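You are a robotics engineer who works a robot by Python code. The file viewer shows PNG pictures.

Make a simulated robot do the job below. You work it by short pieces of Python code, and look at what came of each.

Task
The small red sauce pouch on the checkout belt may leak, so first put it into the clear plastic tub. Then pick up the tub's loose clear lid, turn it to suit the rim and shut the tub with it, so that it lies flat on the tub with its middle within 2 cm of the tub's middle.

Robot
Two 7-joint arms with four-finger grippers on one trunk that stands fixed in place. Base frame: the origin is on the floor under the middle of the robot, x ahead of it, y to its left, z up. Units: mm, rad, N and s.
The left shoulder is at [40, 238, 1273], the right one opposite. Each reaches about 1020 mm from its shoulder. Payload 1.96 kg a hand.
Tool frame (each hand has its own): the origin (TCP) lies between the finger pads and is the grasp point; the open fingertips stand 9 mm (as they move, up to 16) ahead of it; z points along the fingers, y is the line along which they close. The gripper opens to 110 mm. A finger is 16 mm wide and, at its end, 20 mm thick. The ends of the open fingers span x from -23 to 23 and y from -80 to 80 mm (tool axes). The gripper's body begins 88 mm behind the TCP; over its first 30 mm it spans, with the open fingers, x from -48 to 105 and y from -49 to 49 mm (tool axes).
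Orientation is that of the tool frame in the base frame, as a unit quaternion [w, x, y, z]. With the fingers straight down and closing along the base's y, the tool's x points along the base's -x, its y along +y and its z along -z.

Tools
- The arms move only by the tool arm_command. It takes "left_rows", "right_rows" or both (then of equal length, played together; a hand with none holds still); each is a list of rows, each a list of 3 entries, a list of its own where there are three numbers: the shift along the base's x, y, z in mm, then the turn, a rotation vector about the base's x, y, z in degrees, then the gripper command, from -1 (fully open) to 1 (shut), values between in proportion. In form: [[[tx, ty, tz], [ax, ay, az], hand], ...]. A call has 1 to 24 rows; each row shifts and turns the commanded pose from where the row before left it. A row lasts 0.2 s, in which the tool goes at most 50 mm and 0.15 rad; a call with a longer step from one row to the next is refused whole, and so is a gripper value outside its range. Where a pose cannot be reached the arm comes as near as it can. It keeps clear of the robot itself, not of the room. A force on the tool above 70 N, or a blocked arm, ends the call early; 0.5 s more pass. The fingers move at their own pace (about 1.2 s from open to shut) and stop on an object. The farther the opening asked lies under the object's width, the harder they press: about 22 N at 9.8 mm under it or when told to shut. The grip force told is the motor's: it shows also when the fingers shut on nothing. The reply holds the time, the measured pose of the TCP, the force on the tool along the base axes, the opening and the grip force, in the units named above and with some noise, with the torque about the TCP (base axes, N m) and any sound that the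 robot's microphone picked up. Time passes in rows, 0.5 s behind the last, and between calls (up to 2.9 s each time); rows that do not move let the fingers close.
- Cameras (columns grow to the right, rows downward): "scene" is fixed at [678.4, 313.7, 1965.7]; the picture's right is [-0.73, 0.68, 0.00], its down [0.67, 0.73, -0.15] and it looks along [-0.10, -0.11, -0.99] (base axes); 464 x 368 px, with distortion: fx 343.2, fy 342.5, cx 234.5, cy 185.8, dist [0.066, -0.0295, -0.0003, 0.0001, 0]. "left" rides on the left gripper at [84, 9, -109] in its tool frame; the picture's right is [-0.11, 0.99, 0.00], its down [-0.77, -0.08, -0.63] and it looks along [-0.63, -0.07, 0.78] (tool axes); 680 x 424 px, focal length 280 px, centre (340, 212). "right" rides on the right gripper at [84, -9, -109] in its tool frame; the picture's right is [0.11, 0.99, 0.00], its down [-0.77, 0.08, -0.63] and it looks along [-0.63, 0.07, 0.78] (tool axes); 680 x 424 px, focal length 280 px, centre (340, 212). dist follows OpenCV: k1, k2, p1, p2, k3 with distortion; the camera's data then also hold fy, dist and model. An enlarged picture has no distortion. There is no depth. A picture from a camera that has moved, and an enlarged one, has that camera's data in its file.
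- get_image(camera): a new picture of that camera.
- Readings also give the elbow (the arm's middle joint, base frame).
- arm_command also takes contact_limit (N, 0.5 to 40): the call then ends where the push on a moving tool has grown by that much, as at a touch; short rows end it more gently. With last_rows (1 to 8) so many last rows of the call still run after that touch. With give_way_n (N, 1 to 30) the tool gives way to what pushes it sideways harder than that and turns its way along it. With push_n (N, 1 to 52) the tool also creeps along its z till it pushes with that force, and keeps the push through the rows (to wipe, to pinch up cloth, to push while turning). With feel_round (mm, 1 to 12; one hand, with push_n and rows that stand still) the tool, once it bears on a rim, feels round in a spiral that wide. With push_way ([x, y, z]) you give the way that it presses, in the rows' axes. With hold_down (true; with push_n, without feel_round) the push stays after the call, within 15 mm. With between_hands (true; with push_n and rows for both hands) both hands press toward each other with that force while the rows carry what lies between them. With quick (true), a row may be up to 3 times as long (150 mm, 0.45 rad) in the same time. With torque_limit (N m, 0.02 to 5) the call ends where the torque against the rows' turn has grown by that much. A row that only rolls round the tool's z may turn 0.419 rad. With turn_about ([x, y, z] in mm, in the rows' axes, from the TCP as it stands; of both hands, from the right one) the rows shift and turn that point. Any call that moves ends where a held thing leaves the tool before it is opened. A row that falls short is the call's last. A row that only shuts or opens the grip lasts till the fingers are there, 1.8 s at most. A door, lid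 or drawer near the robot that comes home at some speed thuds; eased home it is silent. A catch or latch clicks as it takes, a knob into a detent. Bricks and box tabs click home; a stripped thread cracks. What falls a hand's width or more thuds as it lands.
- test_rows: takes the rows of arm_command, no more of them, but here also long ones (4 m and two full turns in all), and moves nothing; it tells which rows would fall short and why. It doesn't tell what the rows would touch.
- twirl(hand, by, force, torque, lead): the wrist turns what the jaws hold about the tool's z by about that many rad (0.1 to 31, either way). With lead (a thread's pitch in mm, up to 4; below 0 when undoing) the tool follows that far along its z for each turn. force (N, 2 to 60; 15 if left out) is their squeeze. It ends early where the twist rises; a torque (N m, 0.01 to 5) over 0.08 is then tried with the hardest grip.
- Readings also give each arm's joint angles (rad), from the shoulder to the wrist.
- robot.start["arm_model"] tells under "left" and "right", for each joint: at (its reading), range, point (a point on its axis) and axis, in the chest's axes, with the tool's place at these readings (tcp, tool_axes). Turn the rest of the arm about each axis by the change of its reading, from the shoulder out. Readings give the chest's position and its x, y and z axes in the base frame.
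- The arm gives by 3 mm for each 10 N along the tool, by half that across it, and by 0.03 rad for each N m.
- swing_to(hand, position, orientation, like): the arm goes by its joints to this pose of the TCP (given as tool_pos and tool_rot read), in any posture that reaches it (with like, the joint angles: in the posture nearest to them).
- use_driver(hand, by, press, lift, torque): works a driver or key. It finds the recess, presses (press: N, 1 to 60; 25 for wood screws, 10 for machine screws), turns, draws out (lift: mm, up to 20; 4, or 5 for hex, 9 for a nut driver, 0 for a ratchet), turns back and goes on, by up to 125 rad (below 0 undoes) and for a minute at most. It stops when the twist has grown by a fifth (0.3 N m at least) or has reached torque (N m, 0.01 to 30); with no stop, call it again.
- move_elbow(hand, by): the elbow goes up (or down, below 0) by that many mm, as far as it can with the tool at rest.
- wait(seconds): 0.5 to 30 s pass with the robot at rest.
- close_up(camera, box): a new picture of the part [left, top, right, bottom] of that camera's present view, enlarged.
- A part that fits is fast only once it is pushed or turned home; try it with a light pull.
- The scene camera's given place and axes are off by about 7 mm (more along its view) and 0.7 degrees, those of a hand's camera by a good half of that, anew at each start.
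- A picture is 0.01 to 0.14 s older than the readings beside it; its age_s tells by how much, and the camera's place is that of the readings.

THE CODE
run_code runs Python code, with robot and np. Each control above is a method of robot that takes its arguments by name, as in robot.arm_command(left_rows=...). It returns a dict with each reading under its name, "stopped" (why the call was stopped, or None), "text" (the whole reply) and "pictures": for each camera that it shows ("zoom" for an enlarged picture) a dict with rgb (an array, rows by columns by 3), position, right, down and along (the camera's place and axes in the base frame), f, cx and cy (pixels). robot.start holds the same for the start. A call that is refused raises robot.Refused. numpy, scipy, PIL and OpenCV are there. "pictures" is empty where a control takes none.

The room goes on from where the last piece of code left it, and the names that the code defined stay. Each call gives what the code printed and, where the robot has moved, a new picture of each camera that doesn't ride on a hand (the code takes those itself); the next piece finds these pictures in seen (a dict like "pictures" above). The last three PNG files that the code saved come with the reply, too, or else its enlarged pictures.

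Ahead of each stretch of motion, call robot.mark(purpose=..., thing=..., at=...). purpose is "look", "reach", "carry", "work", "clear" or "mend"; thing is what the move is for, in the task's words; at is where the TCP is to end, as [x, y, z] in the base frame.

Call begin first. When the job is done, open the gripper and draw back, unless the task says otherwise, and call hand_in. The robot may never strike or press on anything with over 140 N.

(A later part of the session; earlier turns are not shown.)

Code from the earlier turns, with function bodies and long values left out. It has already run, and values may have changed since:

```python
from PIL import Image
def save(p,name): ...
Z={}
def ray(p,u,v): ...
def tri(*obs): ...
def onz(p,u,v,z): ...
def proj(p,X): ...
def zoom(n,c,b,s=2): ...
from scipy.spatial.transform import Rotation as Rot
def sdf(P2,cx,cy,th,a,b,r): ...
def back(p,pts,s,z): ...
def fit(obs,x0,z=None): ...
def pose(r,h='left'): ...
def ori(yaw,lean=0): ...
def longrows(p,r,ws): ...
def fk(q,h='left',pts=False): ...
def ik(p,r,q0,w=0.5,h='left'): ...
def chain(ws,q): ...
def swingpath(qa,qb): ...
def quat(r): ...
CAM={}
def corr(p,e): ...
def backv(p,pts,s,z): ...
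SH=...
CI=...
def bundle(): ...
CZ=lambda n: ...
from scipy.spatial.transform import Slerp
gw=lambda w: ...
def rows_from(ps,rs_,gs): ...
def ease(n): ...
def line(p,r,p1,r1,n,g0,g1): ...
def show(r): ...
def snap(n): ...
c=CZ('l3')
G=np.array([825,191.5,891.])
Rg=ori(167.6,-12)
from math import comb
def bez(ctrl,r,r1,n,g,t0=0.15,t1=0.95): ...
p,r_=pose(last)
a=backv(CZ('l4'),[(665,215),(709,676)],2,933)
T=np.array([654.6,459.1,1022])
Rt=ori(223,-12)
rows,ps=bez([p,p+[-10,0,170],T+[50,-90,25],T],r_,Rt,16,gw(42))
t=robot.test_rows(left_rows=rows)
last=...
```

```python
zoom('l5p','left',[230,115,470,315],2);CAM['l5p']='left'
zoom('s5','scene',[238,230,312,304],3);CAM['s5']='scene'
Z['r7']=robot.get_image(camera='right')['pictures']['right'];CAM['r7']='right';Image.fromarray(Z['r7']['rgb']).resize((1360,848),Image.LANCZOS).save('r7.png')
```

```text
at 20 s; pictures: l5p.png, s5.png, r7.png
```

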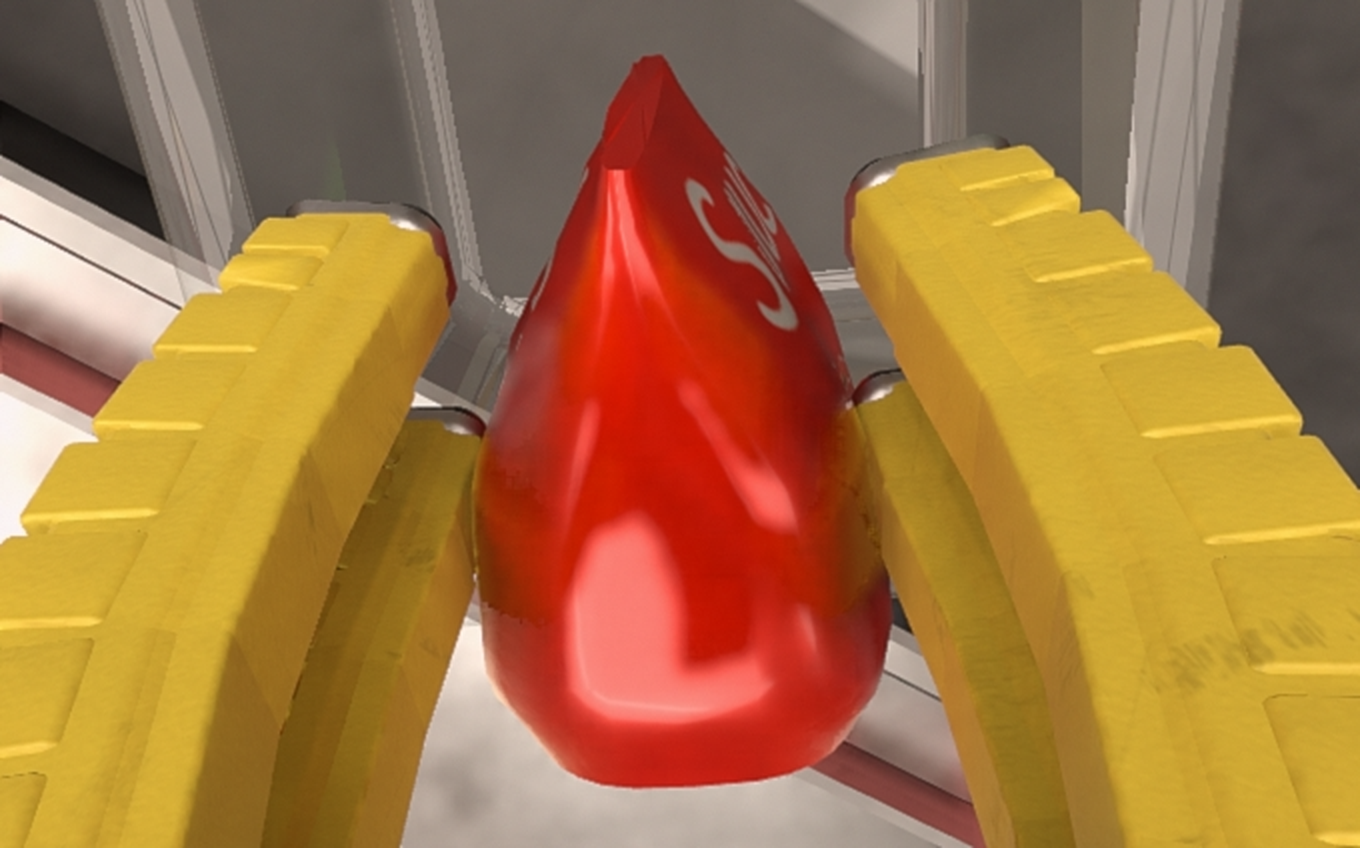

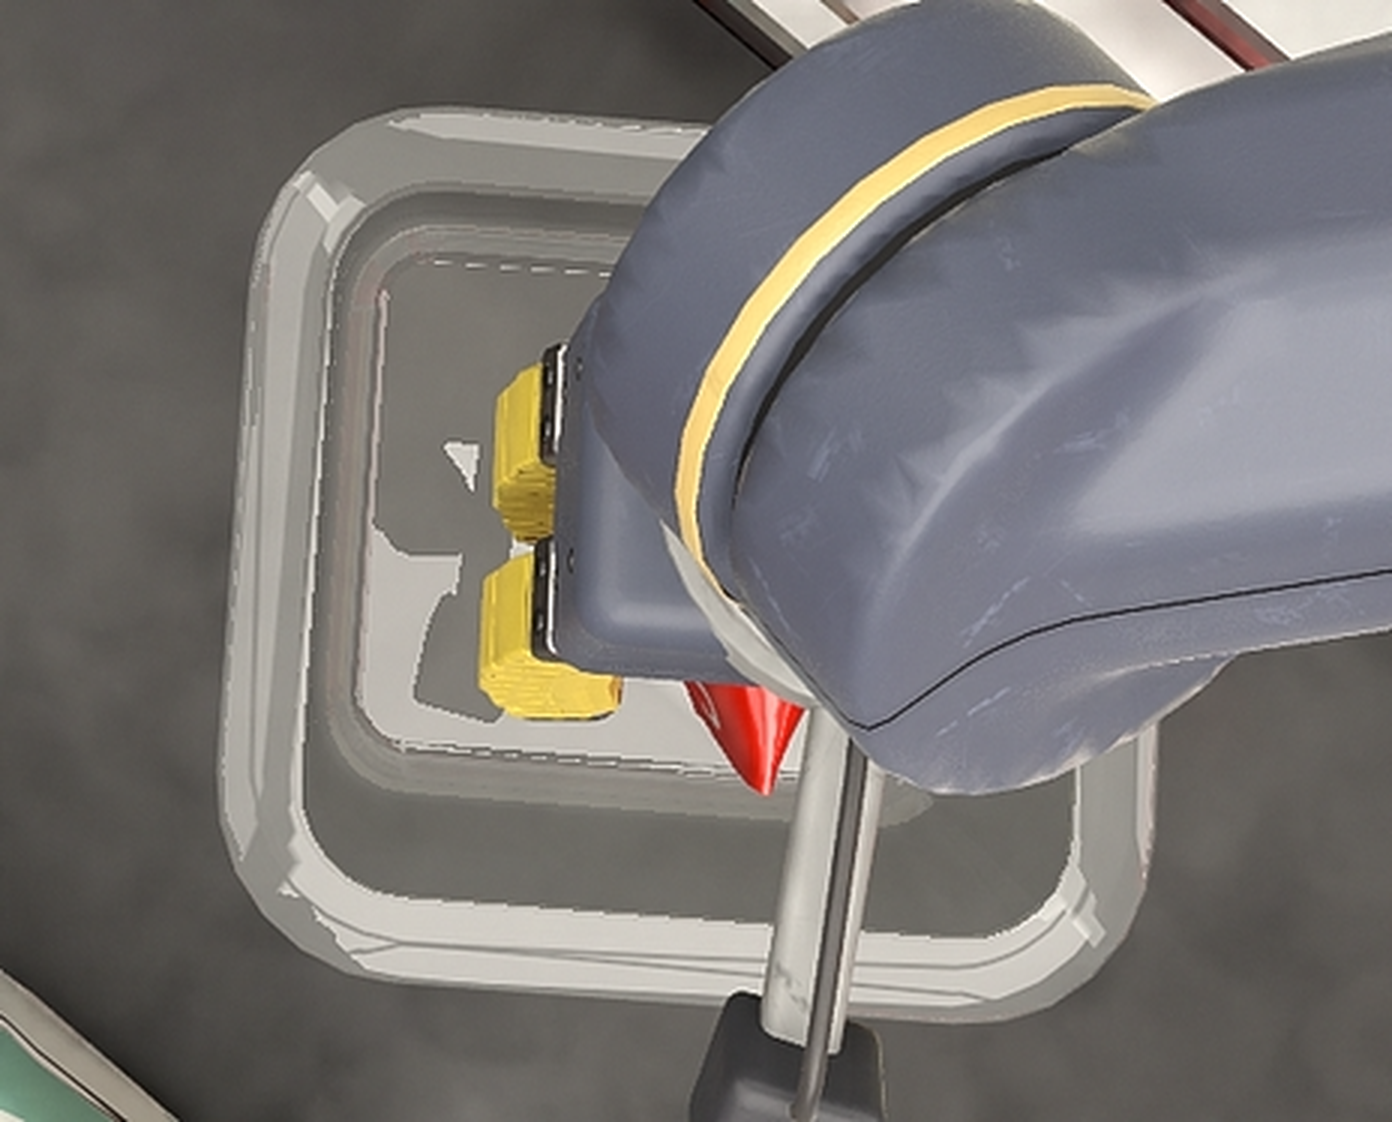

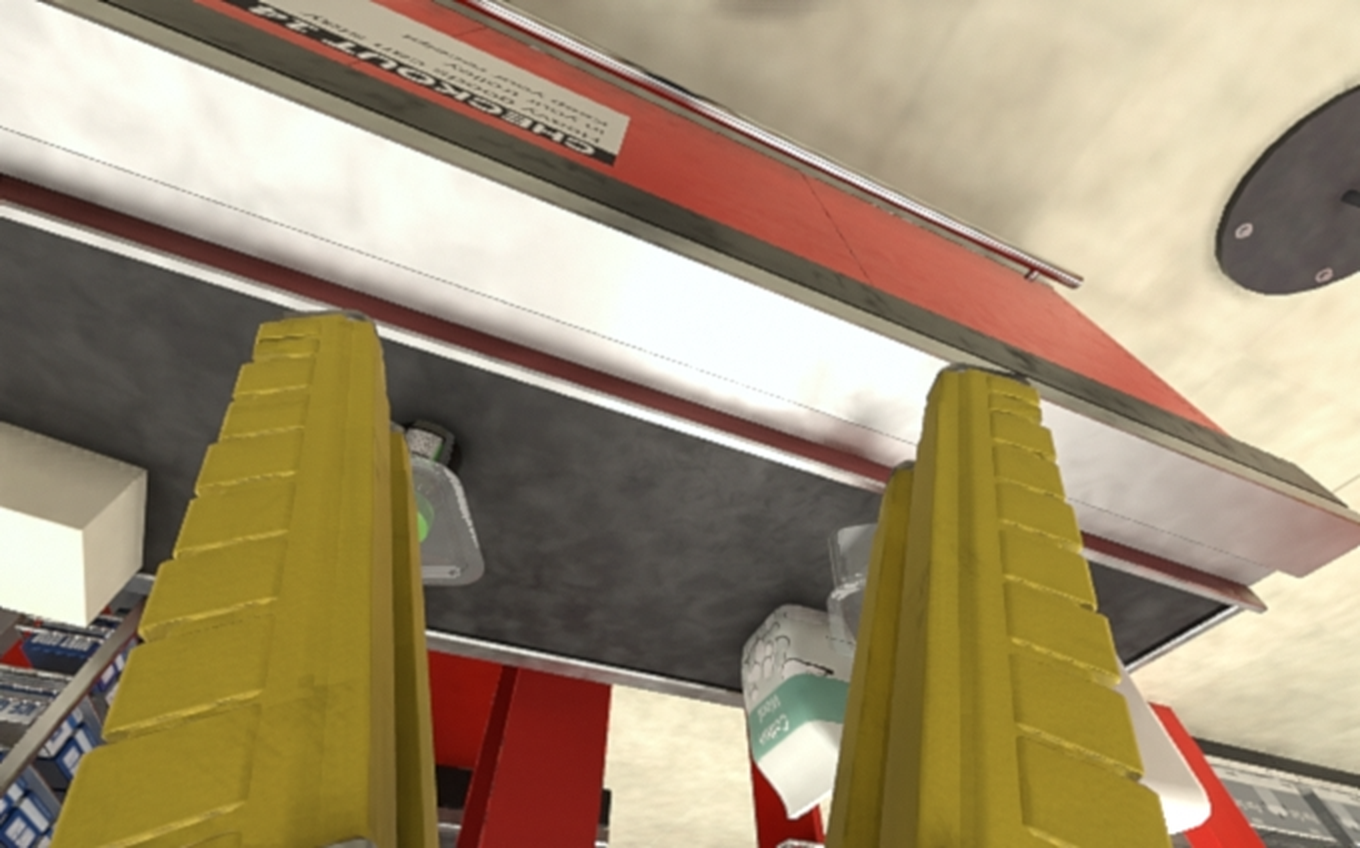

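```python
SH['rim_out'][1].append(('l5',[(500,86),(650,64),(820,39),(880,36),(935,58),(965,100),(972,150),(960,270),(950,370),(455,103),(425,145),(418,200),(440,285),(462,360)],2))
SH['rim_in'][1].append(('l5',[(530,142),(680,123),(840,101),(885,104),(912,130),(921,170),(915,280),(485,157),(467,195),(480,265),(497,325)],2))
SH['floor'][1].append(('l5',[(605,178),(690,166),(785,153),(812,180),(813,280),(580,205),(592,285),(604,355),(770,358)],2))
E,F=bundle()
p,r_=pose(last)
A_,e=tri((CZ('l5p'),620/2,168/2),(CZ('s5'),767/3,793/3));print(A_,e)
o,d=ray(CZ('l5p'),652/2,56/2);b=(A_-o)@d;tt=b+np.sqrt(98.4**2-(np.sum((A_-o)**2)-b*b));B_=o+tt*d;print(B_)
ux=np.array([np.cos(np.radians(43)),np.sin(np.radians(43)),0]);uy=np.array([-ux[1],ux[0],0]);U=np.stack([ux,uy,[0,0,1]])
print('rel TCP (u,v,z)',U@(A_-p),U@(B_-p),'cam',U@(o-p))
print('tool',r_.inv().apply(A_-p),r_.inv().apply(B_-p))
for uv in [(670,787),(670,722),(475,540),(890,600)]:
    o,d=ray(CZ('l5p'),uv[0]/2,uv[1]/2);print(uv,[(U@(o+d*t-p)).round() for t in (120,130,140,150)])
```

```text
scene [-2.4   0.35  0.91 -0.42  0.1  -0.14]
left [-3.89 -0.12 -4.28  0.13 -0.07 -0.38]
right [ 1.3  -2.16  1.63  0.33  0.31  0.06]
rim_out [654.2 459.1 -46.8 176.  162.3  36.4 955.9] [0.7 0.5 0.  0.9 0.9 1.3 3.3]
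rim_in [654.5 459.3 -46.8 144.3 130.5  21.  956.6] [0.7 0.5 0.  0.8 0.9 1.5 3.3]
floor [654.4 459.1 -47.  111.8  98.3  11.9 860.1] [0.8 0.6 0.  0.9 0.9 2.8 3.6]
lid [766.6 -81.9  26.6 176.1 163.2  36.  966.5] [1.3 1.4 0.  1.  1.1 1.6 3.3]
cap [766.6 -81.3  36.2 962.3] [1.2 1.4 0.2 3.3]
pfar [878.3 222.9 931.2] [1.1 1.  3.8]
pnear [780.1 229.9 934.1] [0.8 0.8 3.6]
bagn [ 803.   472.  1068.4] [1.2 0.8 3.3]
bagf [ 951.2  490.6 1068.2] [1.7 1.2 3.6]
rms 0.36864622775934275 max 1.427286867933023
[ 675.3  482.6 1042.5] [0.4, 0.4]
[669.74553609 477.14177448 944.40863593]
rel TCP (u,v,z) [32.06334966  1.68570708 22.6       ] [ 24.27857107   1.48194892 -75.49136407] cam [ 60.49045249  -6.97058539 128.47442483]
tool [ 36.09398432  -2.09571996 -15.31313992] [ 7.79972805 -0.90237319 78.92364157]
(670, 787) [array([-23.,   2.,  43.]), array([-30.,   2.,  36.]), array([-37.,   3.,  28.]), array([-44.,   4.,  21.])]
(670, 722) [array([-19.,   1.,  39.]), array([-25.,   2.,  31.]), array([-32.,   3.,  24.]), array([-38.,   3.,  16.])]
(475, 540) [array([-2., 19., 29.]), array([-7., 22., 21.]), array([-12.,  24.,  13.]), array([-18.,  26.,   5.])]
(890, 600) [array([-10., -21.,  33.]), array([-16., -22.,  25.]), array([-22., -23.,  17.]), array([-28., -24.,   9.])]
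at 20 s; pictures: none, as the robot has not moved
```

```python
def ontool(n,pts,s,xt,p,r_):
    c=CZ(n);out=[]
    for u,v in pts:
        o,d=ray(c,u/s,v/s);o=r_.inv().apply(o-p);d=r_.inv().apply(d);out.append(o+d*(xt-o[0])/d[0])
    return np.array(out)
fo_R=[(865,299),(888,322),(920,350),(952,385),(994,428),(1030,475),(1079,545),(1123,630),(1184,750)]
fo_L=[(500,335),(484,358),(452,392),(424,430),(390,470),(358,520),(317,595),(276,680),(228,785)]
fi_R=[(783,322),(781,352),(810,430),(845,520),(870,640),(890,800)]
fi_L=[(580,338),(590,368),(562,440),(520,560),(500,680),(490,820)]
for a in (fo_R,fo_L): print(ontool('l5',a,2,22,p,r_)[:,1:].round(1).tolist())
for a in (fi_R,fi_L): print(ontool('l5',a,2,8,p,r_)[:,1:].round(1).tolist())
```

```text
[[42.2, 8.6], [44.3, -2.9], [47.3, -15.1], [49.0, -27.6], [51.1, -40.4], [51.7, -51.7], [51.8, -65.0], [50.2, -77.2], [48.5, -90.0]]
[[-45.8, 7.1], [-46.9, -3.2], [-50.3, -16.1], [-51.8, -28.6], [-54.0, -39.6], [-54.5, -51.4], [-54.0, -65.7], [-52.8, -78.2], [-51.3, -90.0]]
[[25.6, 26.0], [23.0, 10.7], [24.8, -20.9], [26.5, -46.2], [25.0, -69.0], [22.2, -89.2]]
[[-31.9, 27.2], [-26.8, 10.9], [-29.4, -17.9], [-31.5, -50.5], [-29.5, -72.3], [-26.2, -90.0]]
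at 20 s; pictures: none, as the robot has not moved
```

```python
TC=np.array([654.4,459.2,0]);ZF=860.5;ZR=956.3
def fingerpts(w):
    zs=np.arange(-90,13,2.);hw=np.interp(zs,[-90,-65,-51,-40,-28,-15,-3,8,12],[50,53,53,52.5,50.5,49,45.5,44,42])+(w-46)/2*((zs+90)/90)**1.6
    xs=np.interp(zs,[-90,12],[26,23])
    return np.concatenate([np.stack([sx*xs,sy*hw,zs],1) for sx in(-1,1) for sy in (-1,1)])
# pouch surface in the hanging frame (u,v,z about the TCP)
ang=np.linspace(0,2*np.pi,72);se=lambda c,n:np.sign(c)*np.abs(c)**(2/n)
ell=(A_-B_)/np.linalg.norm(A_-B_);ell=U@ell;hh=np.array([ell[2],0,-ell[0]]);mid=U@((A_+B_)/2-p);mid[1]=0
PP=np.concatenate([mid+np.outer(L*se(np.cos(ang),3),ell)+np.outer(W*se(np.sin(ang),3),[0,1,0])-(74-h)*hh for h,L,W in[(0,38,15),(10,45,23),(28,48,26),(45,48,22),(74,49,2)]])
def clear(X):
    Y=(X-TC)@U.T;z=Y[:,2];zz=np.minimum(z,ZR)
    hv=np.interp(zz,[870,ZR],[64,72.2]);hu=np.interp(zz,[870,ZR],[57.3,65.3]);ab=np.maximum(z-ZR,0)
    f=lambda d:np.where(ab>0,np.hypot(np.maximum(d,0),ab),d).min().round(1)
    return [f(hv+Y[:,1]),f(hv-Y[:,1]),f(hu+Y[:,0]),f(hu-Y[:,0])]
for tilt in (18,22,25,28):
    Q=Rot.from_rotvec(np.radians(tilt)*ux);Rr=Q*Rt
    pw=Q.apply(PP@U);z=ZF-pw[:,2].min()
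    for v in (12,16,20):
        tp=TC+7*ux+v*uy+[0,0,z]
        print(tilt,v,round(z),'fing',np.array(clear(tp+Rr.apply(fingerpts(46)))),np.array(clear(tp+Rr.apply(fingerpts(56)))),'pouch',np.array(clear(tp+pw)))
print(U@Rr.apply([0,0,-100]))
```

```text
18 12 932 fing [19.6 12.3 36.7 29.3] [18.3  7.  36.7 29.1] pouch [57.2 14.6 16.2 25.2]
18 16 932 fing [23.4  8.3 36.7 29.3] [22.1  3.  36.7 29.1] pouch [61.2 10.6 16.2 25.2]
18 20 932 fing [27.2  4.3 36.7 29.3] [25.9 -1.  36.7 29.1] pouch [65.2  6.6 16.2 25.2]
22 12 930 fing [15.4 12.6 35.1 28.9] [14.1  7.2 35.  28.6] pouch [56.9 11.3 16.2 25.2]
22 16 930 fing [19.1  8.6 35.1 28.9] [17.8  3.2 35.  28.6] pouch [60.9  7.3 16.2 25.2]
22 20 930 fing [22.8  4.6 35.1 28.9] [21.6 -0.8 35.  28.6] pouch [64.9  3.3 16.2 25.2]
25 12 929 fing [11.7 12.8 33.8 28.5] [10.7  7.5 33.7 28.3] pouch [56.7  8.9 16.1 25.1]
25 16 929 fing [15.3  8.8 33.8 28.5] [14.4  3.5 33.7 28.3] pouch [60.7  4.9 16.1 25.1]
25 20 929 fing [19.   4.8 33.8 28.5] [18.1 -0.5 33.7 28.3] pouch [64.7  0.9 16.1 25.1]
28 12 927 fing [ 7.8 13.1 32.4 28.2] [ 7.   8.  32.4 28. ] pouch [56.4  6.5 16.1 25.1]
28 16 927 fing [11.4  9.1 32.4 28.2] [10.6  4.  32.4 28. ] pouch [60.4  2.5 16.1 25.1]
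28 20 927 fing [14.9  5.1 32.4 28.2] [14.2 -0.  32.4 28. ] pouch [64.4 -1.5 16.1 25.1]
[-20.79116908 -45.92124828  86.36530695]
at 20 s; pictures: none, as the robot has not moved
```

```python
Q=Rot.from_rotvec(np.radians(25)*ux);Rr=Q*Rt
tp=TC+9*ux+13*uy+[0,0,935]
p,r_=pose(last)
for s in np.linspace(0,1,6):
    Qs=Rot.from_rotvec(np.radians(25*s)*ux);x=p+(tp-p)*s
    print(np.array(clear(x+(Qs*Rt).apply(fingerpts(46)))),np.array(clear(x+Qs.apply(PP@U))))
print('cam',tp+Rr.apply([84,9,-109]),tp+Rr.apply([110,35,-125]))
rows=line(p,r_,tp,Rr,10,gw(42),gw(42))
t=robot.test_rows(left_rows=rows+[[[0,0,-12],[0,0,0],gw(42)]]);print(t['text'])
if 'fall short' not in t['text']:
    robot.mark(purpose='carry',thing='small red sauce pouch',at=(tp-[0,0,7]).tolist())
    last=robot.arm_command(left_rows=rows);show(last)
    if last['stopped'] is None and last['left_wrist_force'][2]<-0.8:
        last=robot.arm_command(left_rows=[[[0,0,-2],[0,0,0],gw(42)]]*6,contact_limit=2.2);show(last)
    snap('l6');zoom('s6','scene',[238,230,312,304],3);CAM['s6']='scene'
```

```text
[56.6 55.3 64.8 70. ] [50.8 48.7 16.7 40.7]
[44.2 42.3 53.5 53.2] [53.8 39.9 16.8 37.2]
[38.1 30.2 48.4 40.3] [56.1 32.1 17.2 33.8]
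[31.9 20.5 44.9 34.8] [56.7 24.2 17.6 30.4]
[23.9 15.8 41.2 30.9] [57.7 16.2 18.2 27. ]
[15.2 12.4 37.2 27.1] [58.3  8.4 18.7 23.7]
cam [ 736.959857    471.10848485 1043.65352616] [ 775.26610855  462.44252809 1051.74872755]
every row is in reach
{'stopped': None, 't': 22.6, 'left_tool_pos': [653.1, 475.0, 935.7], 'left_tool_rot': [-0.235, 0.912, 0.336, 0.016], 'left_wrist_force': [-0.4, 0.4, -2.2], 'left_ft_torque': [0.03, -0.04, 0.0], 'left_gripper_width': 46.0, 'left_grasp_force': 8.7, 'left_joint angles': [1.644, 0.703, -2.11, 1.292, -2.243, 1.784, 0.766], 'left_elbow': [396.0, 503.1, 1282.0]}
>> left joints allow a turn about the tool's z of: [3.84, -2.443]
{'stopped': "stopped in row 6 (left hand): the force on the tool changed by as much as was asked; the commanded pose now lies on the row's line, as far along as the tool got", 't': 24.3, 'left_tool_pos': [653.3, 474.7, 928.0], 'left_tool_rot': [-0.235, 0.912, 0.336, 0.016], 'left_wrist_force': [0.2, -0.9, -0.4], 'left_ft_torque': [0.0, 0.0, 0.0], 'left_gripper_width': 46.0, 'left_grasp_force': 7.8, 'left_joint angles': [1.63, 0.7, -2.107, 1.283, -2.243, 1.773, 0.773], 'left_elbow': [396.9, 502.9, 1279.9]}
>> left joints allow a turn about the tool's z of: [3.84, -2.443]
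>> stopped in row 6 (left hand): the force on the tool changed by as much as was asked; the commanded pose now lies on the row's line, as far along as the tool got
at 25 s; pictures: scene, l6.png, s6.png
```

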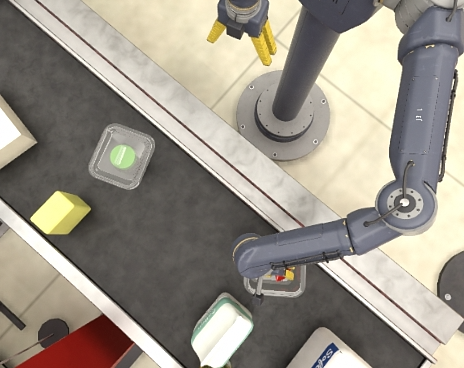

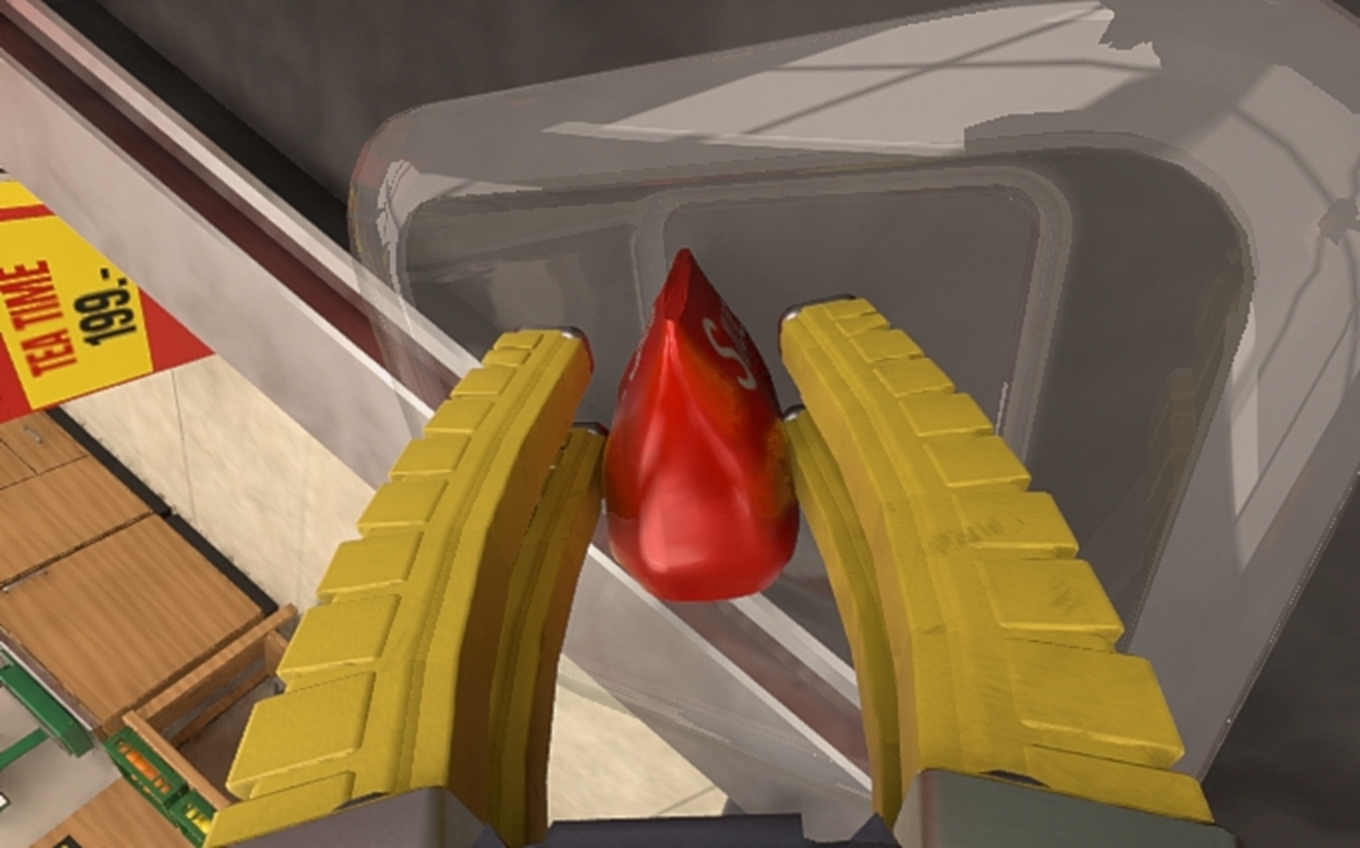

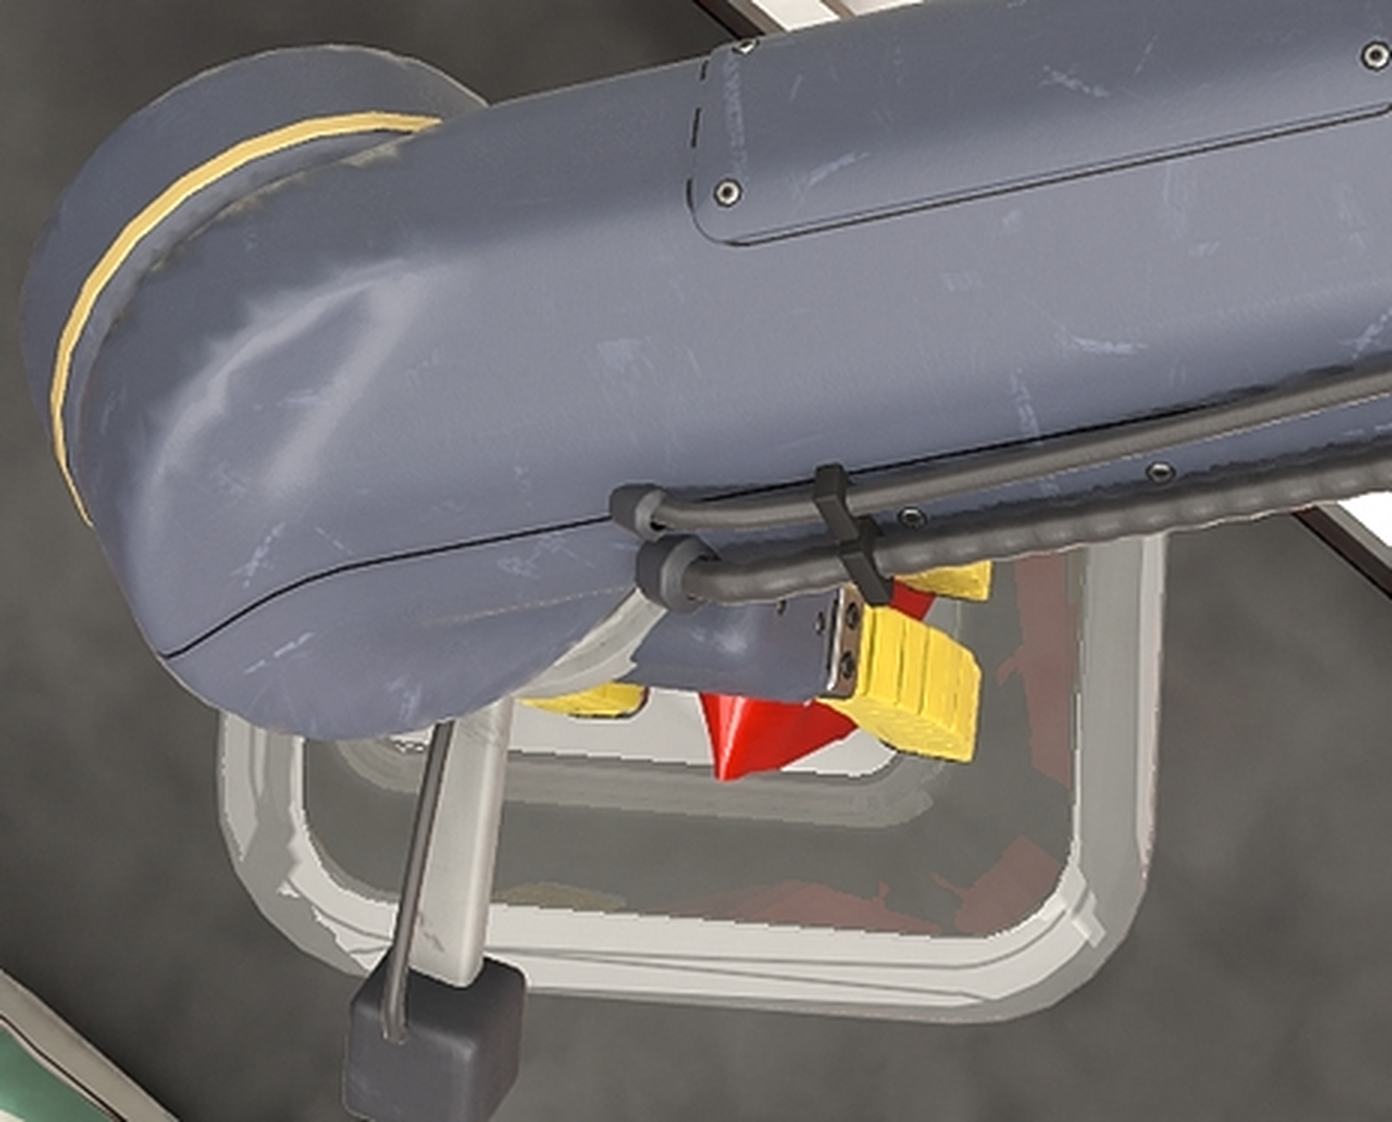

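```python
p,r_=pose(last);zt=r_.apply([0,0,1])
Rl=ori(206.6,-12)
W1=np.array([660,395,1065.])
Rw=Slerp([0,1],Rot.concatenate([r_,Rl]))(0.6)
rows,ps=bez([p,p-75*zt,W1+[-3,35,-35],W1],r_,Rw,12,gw(58),t0=0.35,t1=1.0)
rr=r_
for row,x in zip(rows,ps[1:]):
    rr=Rot.from_rotvec(row[1],degrees=True)*rr;print(x.round(),np.array(clear(x+rr.apply(fingerpts(58)))),(x+rr.apply([110,35,-125])).round())
rows=[[[0,0,0],[0,0,0],gw(58)]]+rows
t=robot.test_rows(left_rows=rows);print(t['text'])
if 'fall short' not in t['text']:
    robot.mark(purpose='clear',thing='small red sauce pouch',at=W1.tolist())
    last=robot.arm_command(left_rows=rows);show(last)
    snap('l7');zoom('s7','scene',[238,230,312,304],2);CAM['s7']='scene'
```

```text
[654. 473. 931.] [10.4  7.8 36.6 26.3] [ 777.  462. 1048.]
[655. 470. 939.] [10.2 12.  36.7 28.8] [ 778.  458. 1056.]
[656. 464. 950.] [10.3 18.2 36.9 32.8] [ 779.  452. 1067.]
[657. 457. 965.] [12.  28.3 37.  38. ] [ 780.  445. 1082.]
[659. 449. 982.] [14.7 43.6 36.8 44.5] [ 781.  437. 1100.]
[ 659.  440. 1000.] [18.2 60.1 35.8 54. ] [ 779.  429. 1120.]
[ 659.  431. 1017.] [29.7 76.2 39.3 69.2] [ 776.  421. 1140.]
[ 659.  421. 1033.] [46.4 91.  50.1 86.5] [ 772.  412. 1160.]
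[ 659.  412. 1046.] [ 61.8 103.7  62.8 102.9] [ 769.  404. 1176.]
[ 659.  403. 1056.] [ 73.8 113.6  73.9 116.3] [ 765.  398. 1189.]
[ 660.  397. 1063.] [ 81.5 120.1  81.5 125.3] [ 763.  393. 1198.]
[ 660.  395. 1065.] [ 84.3 122.4  84.3 128.5] [ 763.  391. 1201.]
every row is in reach
{'stopped': None, 't': 28.3, 'left_tool_pos': [659.6, 395.3, 1064.3], 'left_tool_rot': [-0.11, 0.952, 0.277, 0.067], 'left_wrist_force': [0.1, 0.1, 0.1], 'left_ft_torque': [0.02, 0.01, 0.01], 'left_gripper_width': 59.5, 'left_grasp_force': 2.8, 'left_joint angles': [1.834, 0.791, -1.972, 1.545, -2.168, 1.789, 0.74], 'left_elbow': [366.3, 529.3, 1345.6]}
>> left joints allow a turn about the tool's z of: [3.84, -2.618]
at 28 s; pictures: scene, l7.png, s7.png
```

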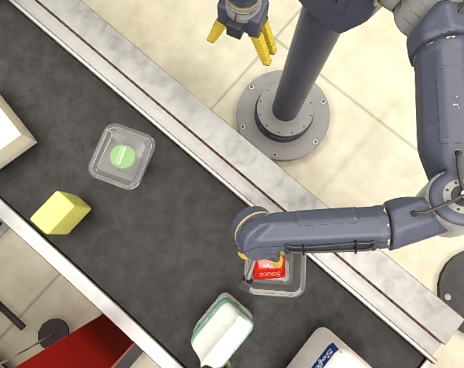

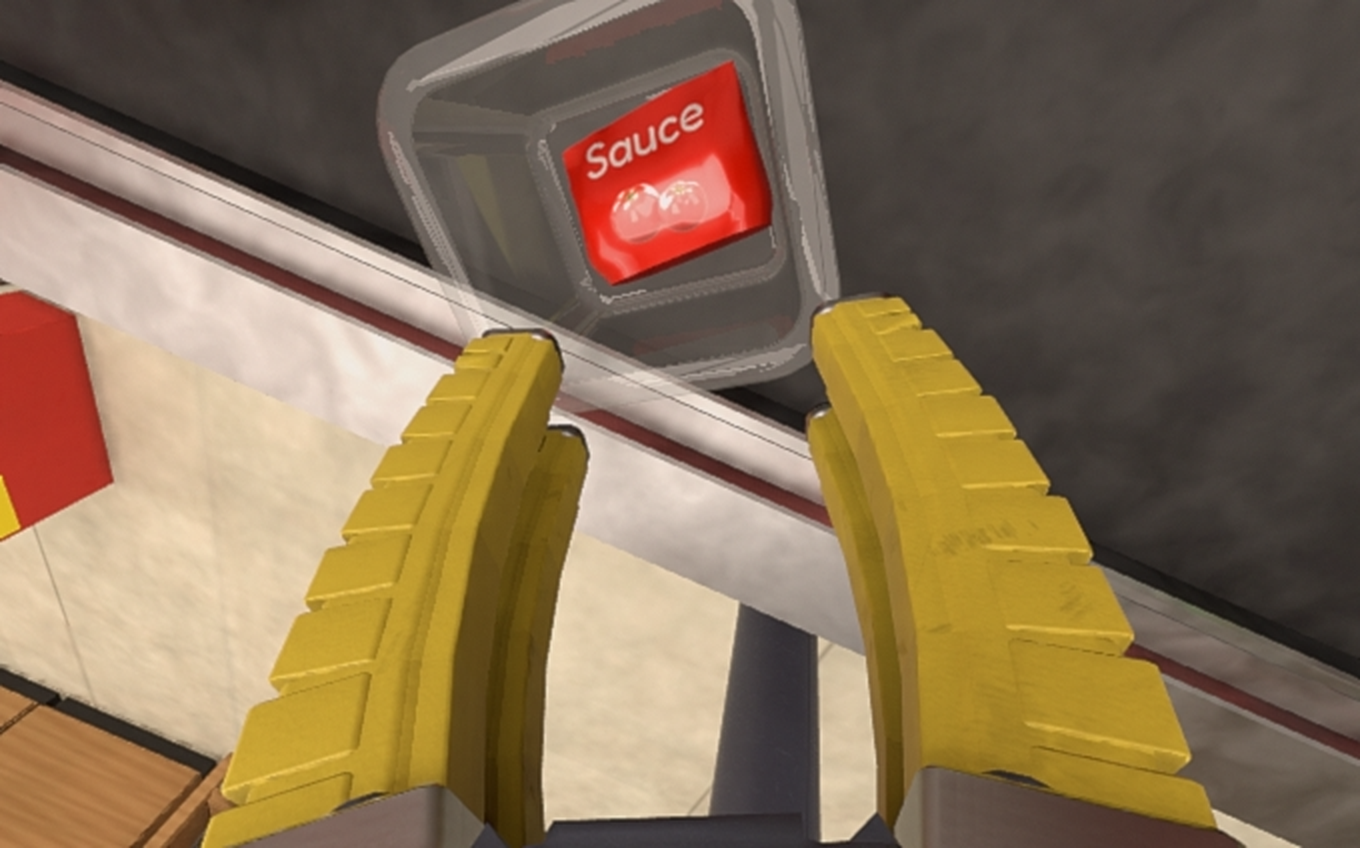

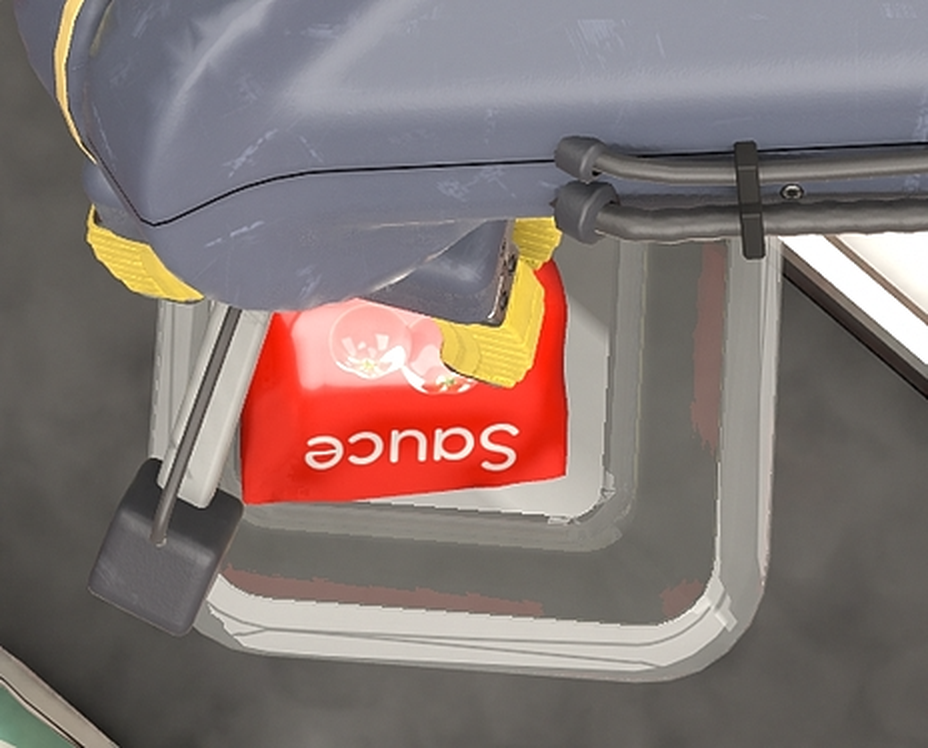

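```python
for nm,a,b,c in [('far+',(424,462),(1195,270),(540,745)),('far-',(364,438),(1300,212),(420,755)),('near+',(502,272),(1255,527),(150,400)),('near-',(444,250),(1347,475),(18,398))]:
    print(nm,tri((CZ('lid2'),a[0]/2,a[1]/2),(CZ('l1lid'),b[0]/2,b[1]/2),(CZ('Llid2'),c[0]/2,c[1]/2)))
p,r_=pose(last)
for lean in (6,8,10,12,16):
    Rl=ori(206.6,-lean);GL=np.array([766.6,-81.6,983])
    rows=longrows(p,r_,[(GL-80*Rl.apply([0,0,1]),Rl),(GL,Rl),(GL+[0,0,45],Rl),([654.4,459.2,1020],ori(133.1,-lean)),([654.4,459.2,970],ori(133.1,-lean))])
    for x in rows:x[2]=gw(55)
    print(lean,robot.test_rows(left_rows=rows)['text'])
```

```text
far+ (array([788.8, -60.9, 978.5]), [0.4, 0.8, 1.1])
far- (array([796.3, -77.2, 978.3]), [0.4, 0.2, 0.6])
near+ (array([736.9, -86.2, 979.3]), [1.7, 1.4, 0.7])
near- (array([ 744.4, -103.4,  977.1]), [2.1, 1.5, 0.9])
6 every row is in reach
8 every row is in reach
10 every row is in reach
12 every row is in reach
16 every row is in reach
at 28 s; pictures: scene
```

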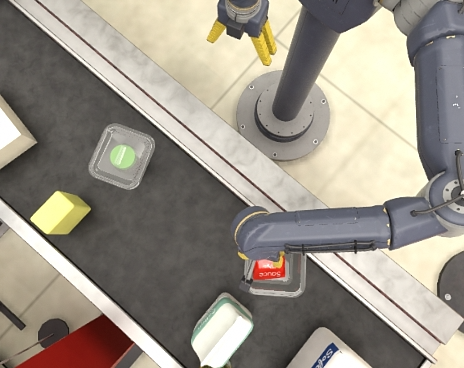

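```python
print('base far+',tri((CZ('lid2'),426/2,505/2),(CZ('l1lid'),1128/2,225/2),(CZ('Llid2'),708/2,732/2)))
print('base near+',tri((CZ('lid2'),538/2,247/2),(CZ('l1lid'),1205/2,553/2),(CZ('Llid2'),165/2,255/2)))
p,r_=pose(last)
for lean in (0,2,3,4,5,6):
    Rl=ori(206.6,-lean);GL=np.array([766.6,-81.9,980])
    rows=longrows(p,r_,[(GL+[-4,0,45],Rl),(GL,Rl)])
    for x in rows:x[2]=gw(55)
    q,e=ik(GL,Rl,np.array([1.52,-.24,-1.77,.5,-2.06,1.67,.72]))
    print(lean,robot.test_rows(left_rows=rows)['text'],q.round(2),round(e,1),fk(q,pts=True)[2][3].round())
```

```text
base far+ (array([798.1, -55.6, 965.7]), [0.6, 0.5, 0.2])
base near+ (array([727.1, -91.3, 965.2]), [0.5, 0.1, 0.4])
0 left hand would fall short: row 1, 2 (row 1: the arm would meet the other arm; short by 6.0 mm and 0.0 rad; no clear posture reaches the last pose from here; it does with the tool turned by [0.227, -0.471, 0.0] rad about the base axes) [ 1.49 -0.34 -1.68  0.17 -2.06  1.77  0.43] 6.6 [ 445.   60. 1237.]
2 left hand would fall short: row 2 (row 2: the arm would meet the other arm; short by 35.0 mm and 0.0 rad; no clear posture reaches the last pose from here; it does with the tool turned by [-0.087, -0.244, 0.0] rad about the base axes) [ 1.49 -0.35 -1.72  0.17 -2.04  1.75  0.45] 2.6 [ 443.   57. 1236.]
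3 left hand would fall short: row 2 (row 2: the arm would meet the other arm; short by 20.0 mm and 0.0 rad; no clear posture reaches the last pose from here; it does with the tool turned by [-0.087, -0.244, -0.017] rad about the base axes) [ 1.49 -0.35 -1.73  0.17 -2.03  1.74  0.46] 0.6 [ 443.   56. 1236.]
4 left hand would fall short: row 2 (row 2: the arm would meet the other arm; short by 4.0 mm and 0.0 rad; no clear posture reaches the last pose from here; it does with the tool turned by [-0.087, -0.244, -0.017] rad about the base axes) [ 1.51 -0.3  -1.75  0.3  -2.02  1.72  0.55] 0.0 [ 452.   77. 1240.]
5 every row is in reach [ 1.51 -0.27 -1.76  0.38 -2.03  1.7   0.6 ] 0.0 [ 456.   89. 1242.]
6 every row is in reach [ 1.52 -0.25 -1.76  0.43 -2.04  1.69  0.65] 0.0 [ 459.   97. 1244.]
at 28 s; pictures: scene
```

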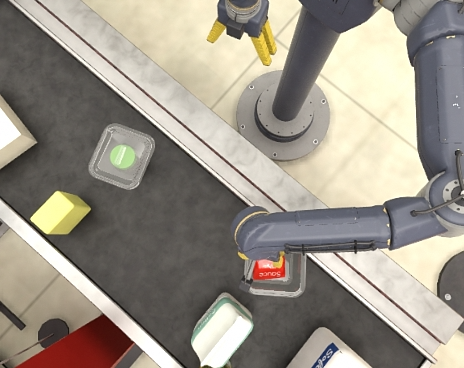

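```python
Rl=ori(206.6,-6);GL=np.array([766.6,-81.9,980]);H=GL+[-3,-1.5,40]
p,r_=pose(last)
rows,ps=bez([p,p+[5,-130,25],H+[-15,50,70],H],r_,Rl,17,gw(40),t0=0.0,t1=0.85)
t=robot.test_rows(left_rows=rows+[[[3,1.5,-43],[0,0,0],gw(40)]]);print(t['text'])
if 'fall short' not in t['text']:
    robot.mark(purpose='reach',thing="the tub's loose clear lid",at=GL.tolist())
    last=robot.arm_command(left_rows=rows);show(last)
    snap('l8');zoom('l8f','left',[250,100,440,230],2);CAM['l8f']='left'
    zoom('r8','right',[150,200,310,330],2);CAM['r8']='right'
```

```text
every row is in reach
{'stopped': None, 't': 32.2, 'left_tool_pos': [763.7, -84.8, 1022.3], 'left_tool_rot': [-0.013, 0.972, 0.229, 0.053], 'left_wrist_force': [-0.5, 0.5, -0.2], 'left_ft_torque': [0.01, -0.03, 0.0], 'left_gripper_width': 40.8, 'left_grasp_force': 4.0, 'left_joint angles': [1.588, -0.22, -1.784, 0.527, -2.007, 1.731, 0.677], 'left_elbow': [468.2, 113.2, 1272.6]}
>> left joints allow a turn about the tool's z of: [3.665, -2.443]
at 33 s; pictures: scene, l8.png, l8f.png, r8.png
```

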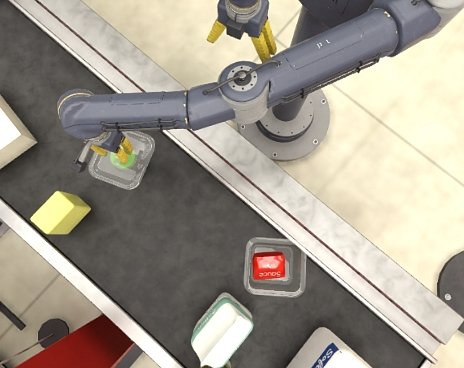

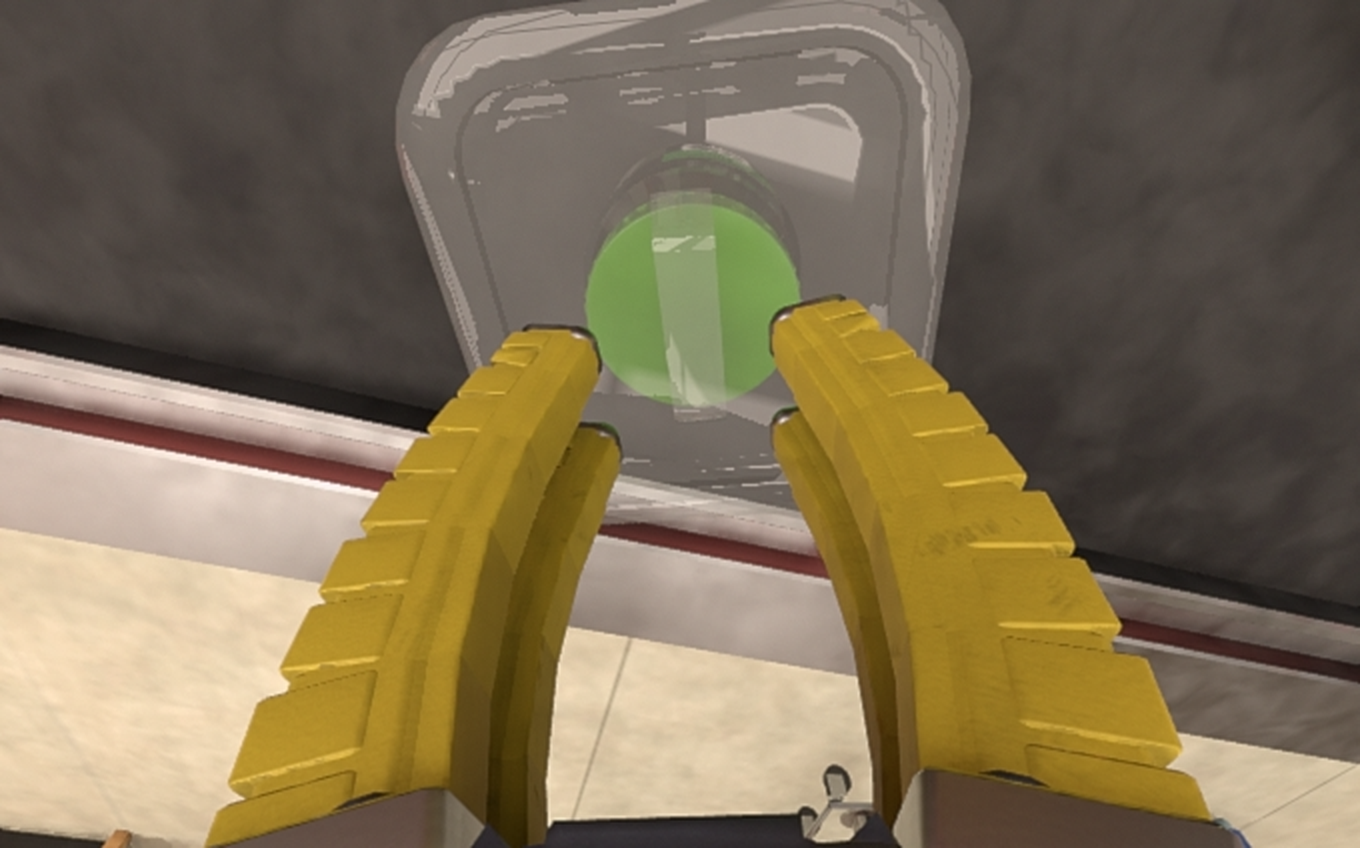

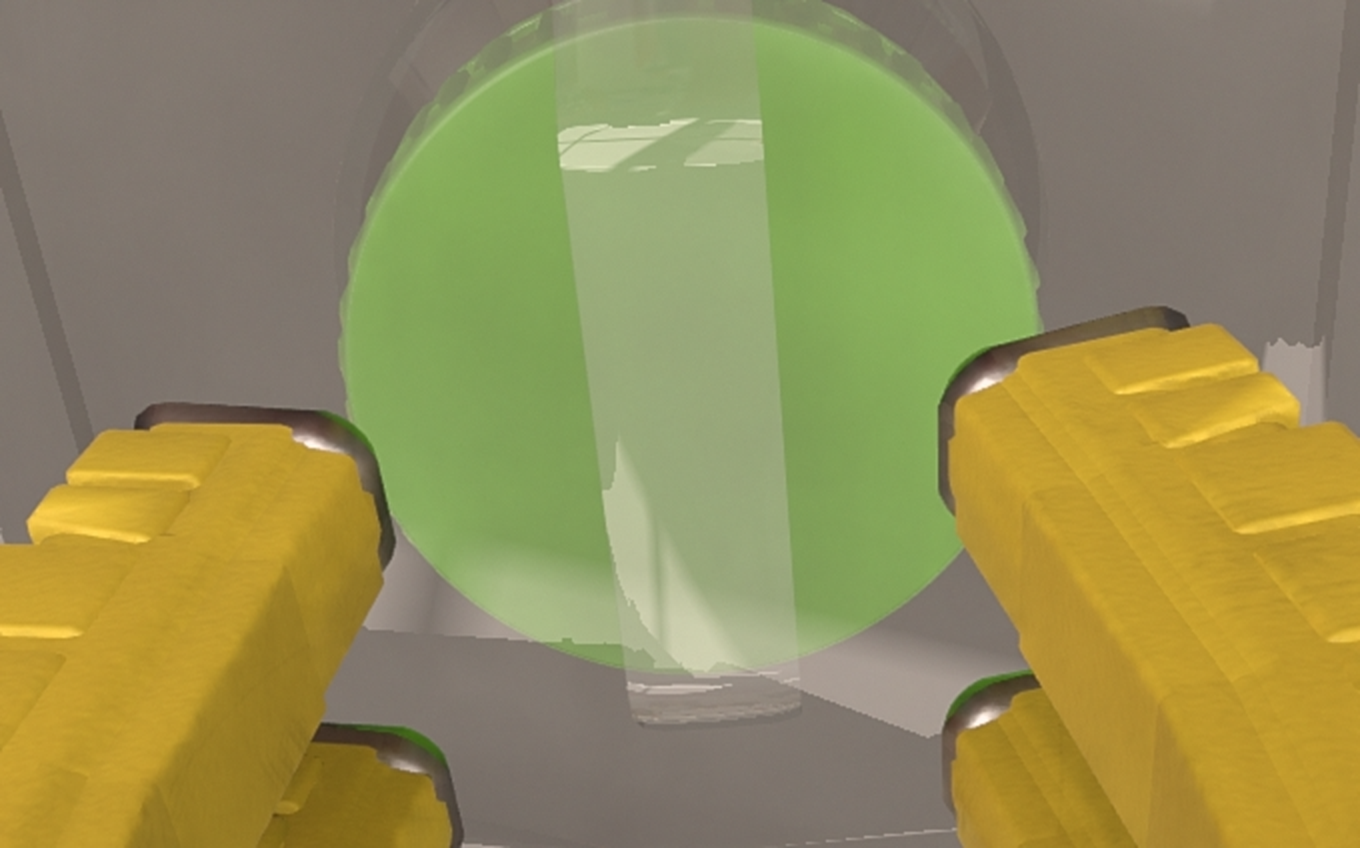

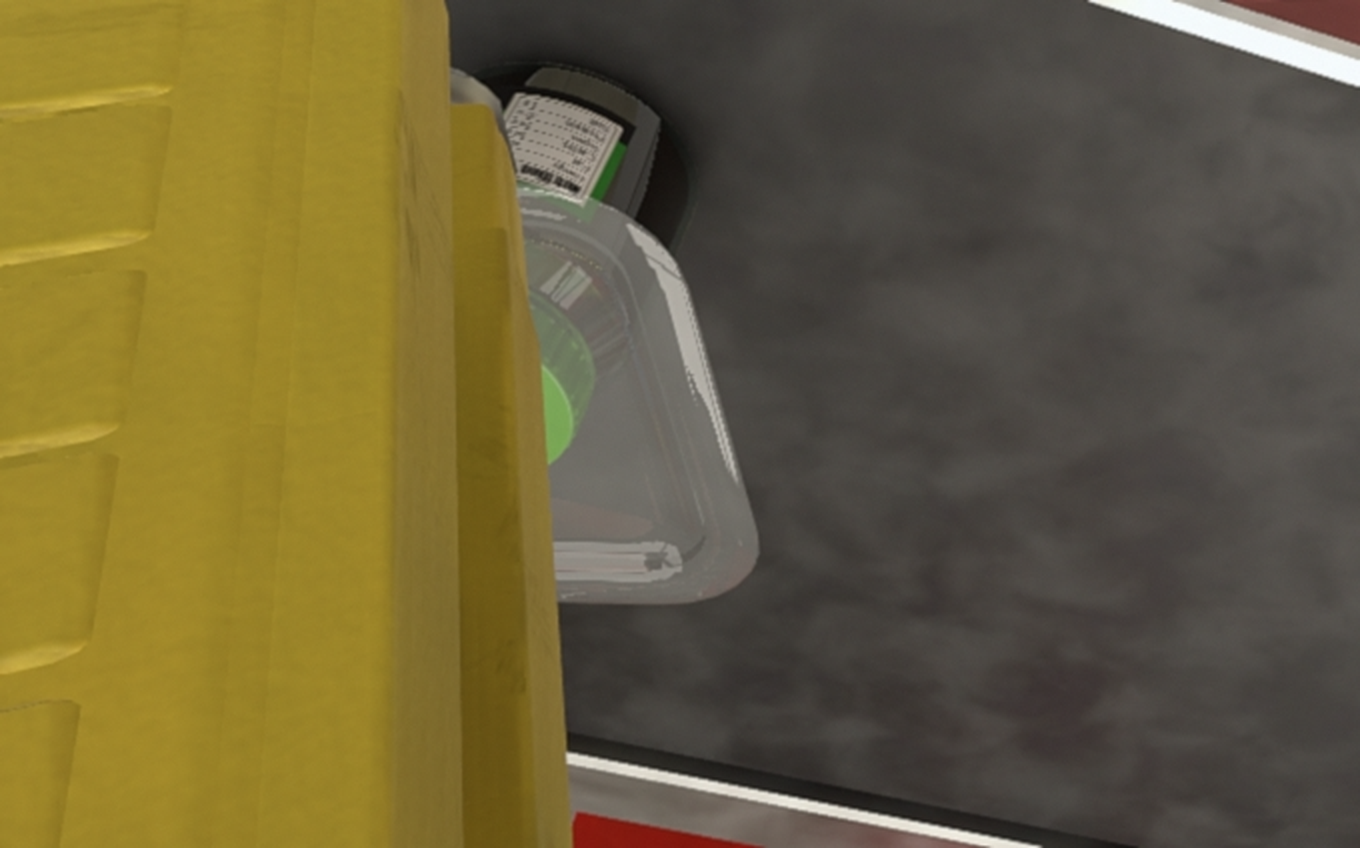

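```python
SH['lid'][1].append(('l8',[(600,3),(480,17),(430,42),(402,90),(396,140),(425,245),(467,365),(950,18),(968,60),(969,110),(952,240),(934,355)],2))
CI['cap'][1].append(('l8f',[(690,17),(530,55),(400,180),(346,350),(400,528),(540,643),(830,640),(955,553),(1030,280),(960,135),(820,36)],2))
E,F=bundle()
p,r_=pose(last)
a=backv(CZ('l8f'),[(558,150),(763,140),(628,700),(801,690)],2,978.3);print(a.round(1),a.mean(0))
print('far+',tri((CZ('lid2'),424/2,462/2),(CZ('l1lid'),1195/2,270/2),(CZ('Llid2'),540/2,745/2),(CZ('l8f'),558/2,150/2)))
print('tips',ontool('l8f',[(150,404),(320,411),(378,470),(940,405),(990,347),(1165,306)],2,21,p,r_).round(1))
print('tips rear',ontool('l8f',[(400,727),(453,780),(945,722),(1000,676)],2,-9,p,r_).round(1))
zoom('s8','scene',[88,122,158,192],3);CAM['s8']='scene'
zoom('tub8','scene',[238,230,312,304],3);CAM['tub8']='scene'
```

```text
scene [-4.21  0.53  0.92 -0.38  0.25  0.19]
left [-2.67  0.08 -4.72  0.05 -0.21 -0.07]
right [ 1.76 -3.1   0.98  0.29  0.31  0.35]
rim_out [654.9 458.7 -47.2 175.9 162.2  36.4 956.7] [0.5 0.4 0.  0.8 0.8 1.3 3.1]
rim_in [655.1 458.9 -47.2 144.2 130.3  21.  957.4] [0.5 0.4 0.  0.8 0.8 1.5 3.1]
floor [654.8 458.6 -47.5 111.6  98.2  11.8 861.4] [0.6 0.5 0.  0.9 0.8 2.8 3.3]
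lid [763.8 -82.5  26.4 176.  162.4  36.1 966.7] [0.6 0.6 0.  0.9 0.8 1.5 3.1]
cap [763.9 -82.2  36.1 962.5] [0.6 0.6 0.2 3.1]
pfar [877.4 221.4 931.7] [0.8 0.6 3.6]
pnear [779.4 228.9 934.6] [0.6 0.6 3.4]
bagn [ 803.9  470.7 1069.2] [0.8 0.7 3.2]
bagf [ 951.7  488.2 1069.5] [1.3 0.8 3.4]
rms 0.4000097225168132 max 1.5737907622431981
[[ 785.7  -61.1]
 [ 792.9  -77.8]
 [ 733.8  -86.5]
 [ 741.4 -103.2]] [763.45111662 -82.13213506]
far+ (array([786.1, -61.5, 979.1]), [0.3, 1.0, 1.3, 0.5])
tips [[ 21.  -42.8  14.9]
 [ 21.  -28.7  11.1]
 [ 21.  -23.1   1.5]
 [ 21.   17.    3.1]
 [ 21.   21.7  10.9]
 [ 21.   35.2  14.6]]
tips rear [[ -9.  -28.3   9.9]
 [ -9.  -23.1   2.2]
 [ -9.   17.3   4.4]
 [ -9.   22.6   9.9]]
at 33 s; pictures: s8.png, tub8.png
```

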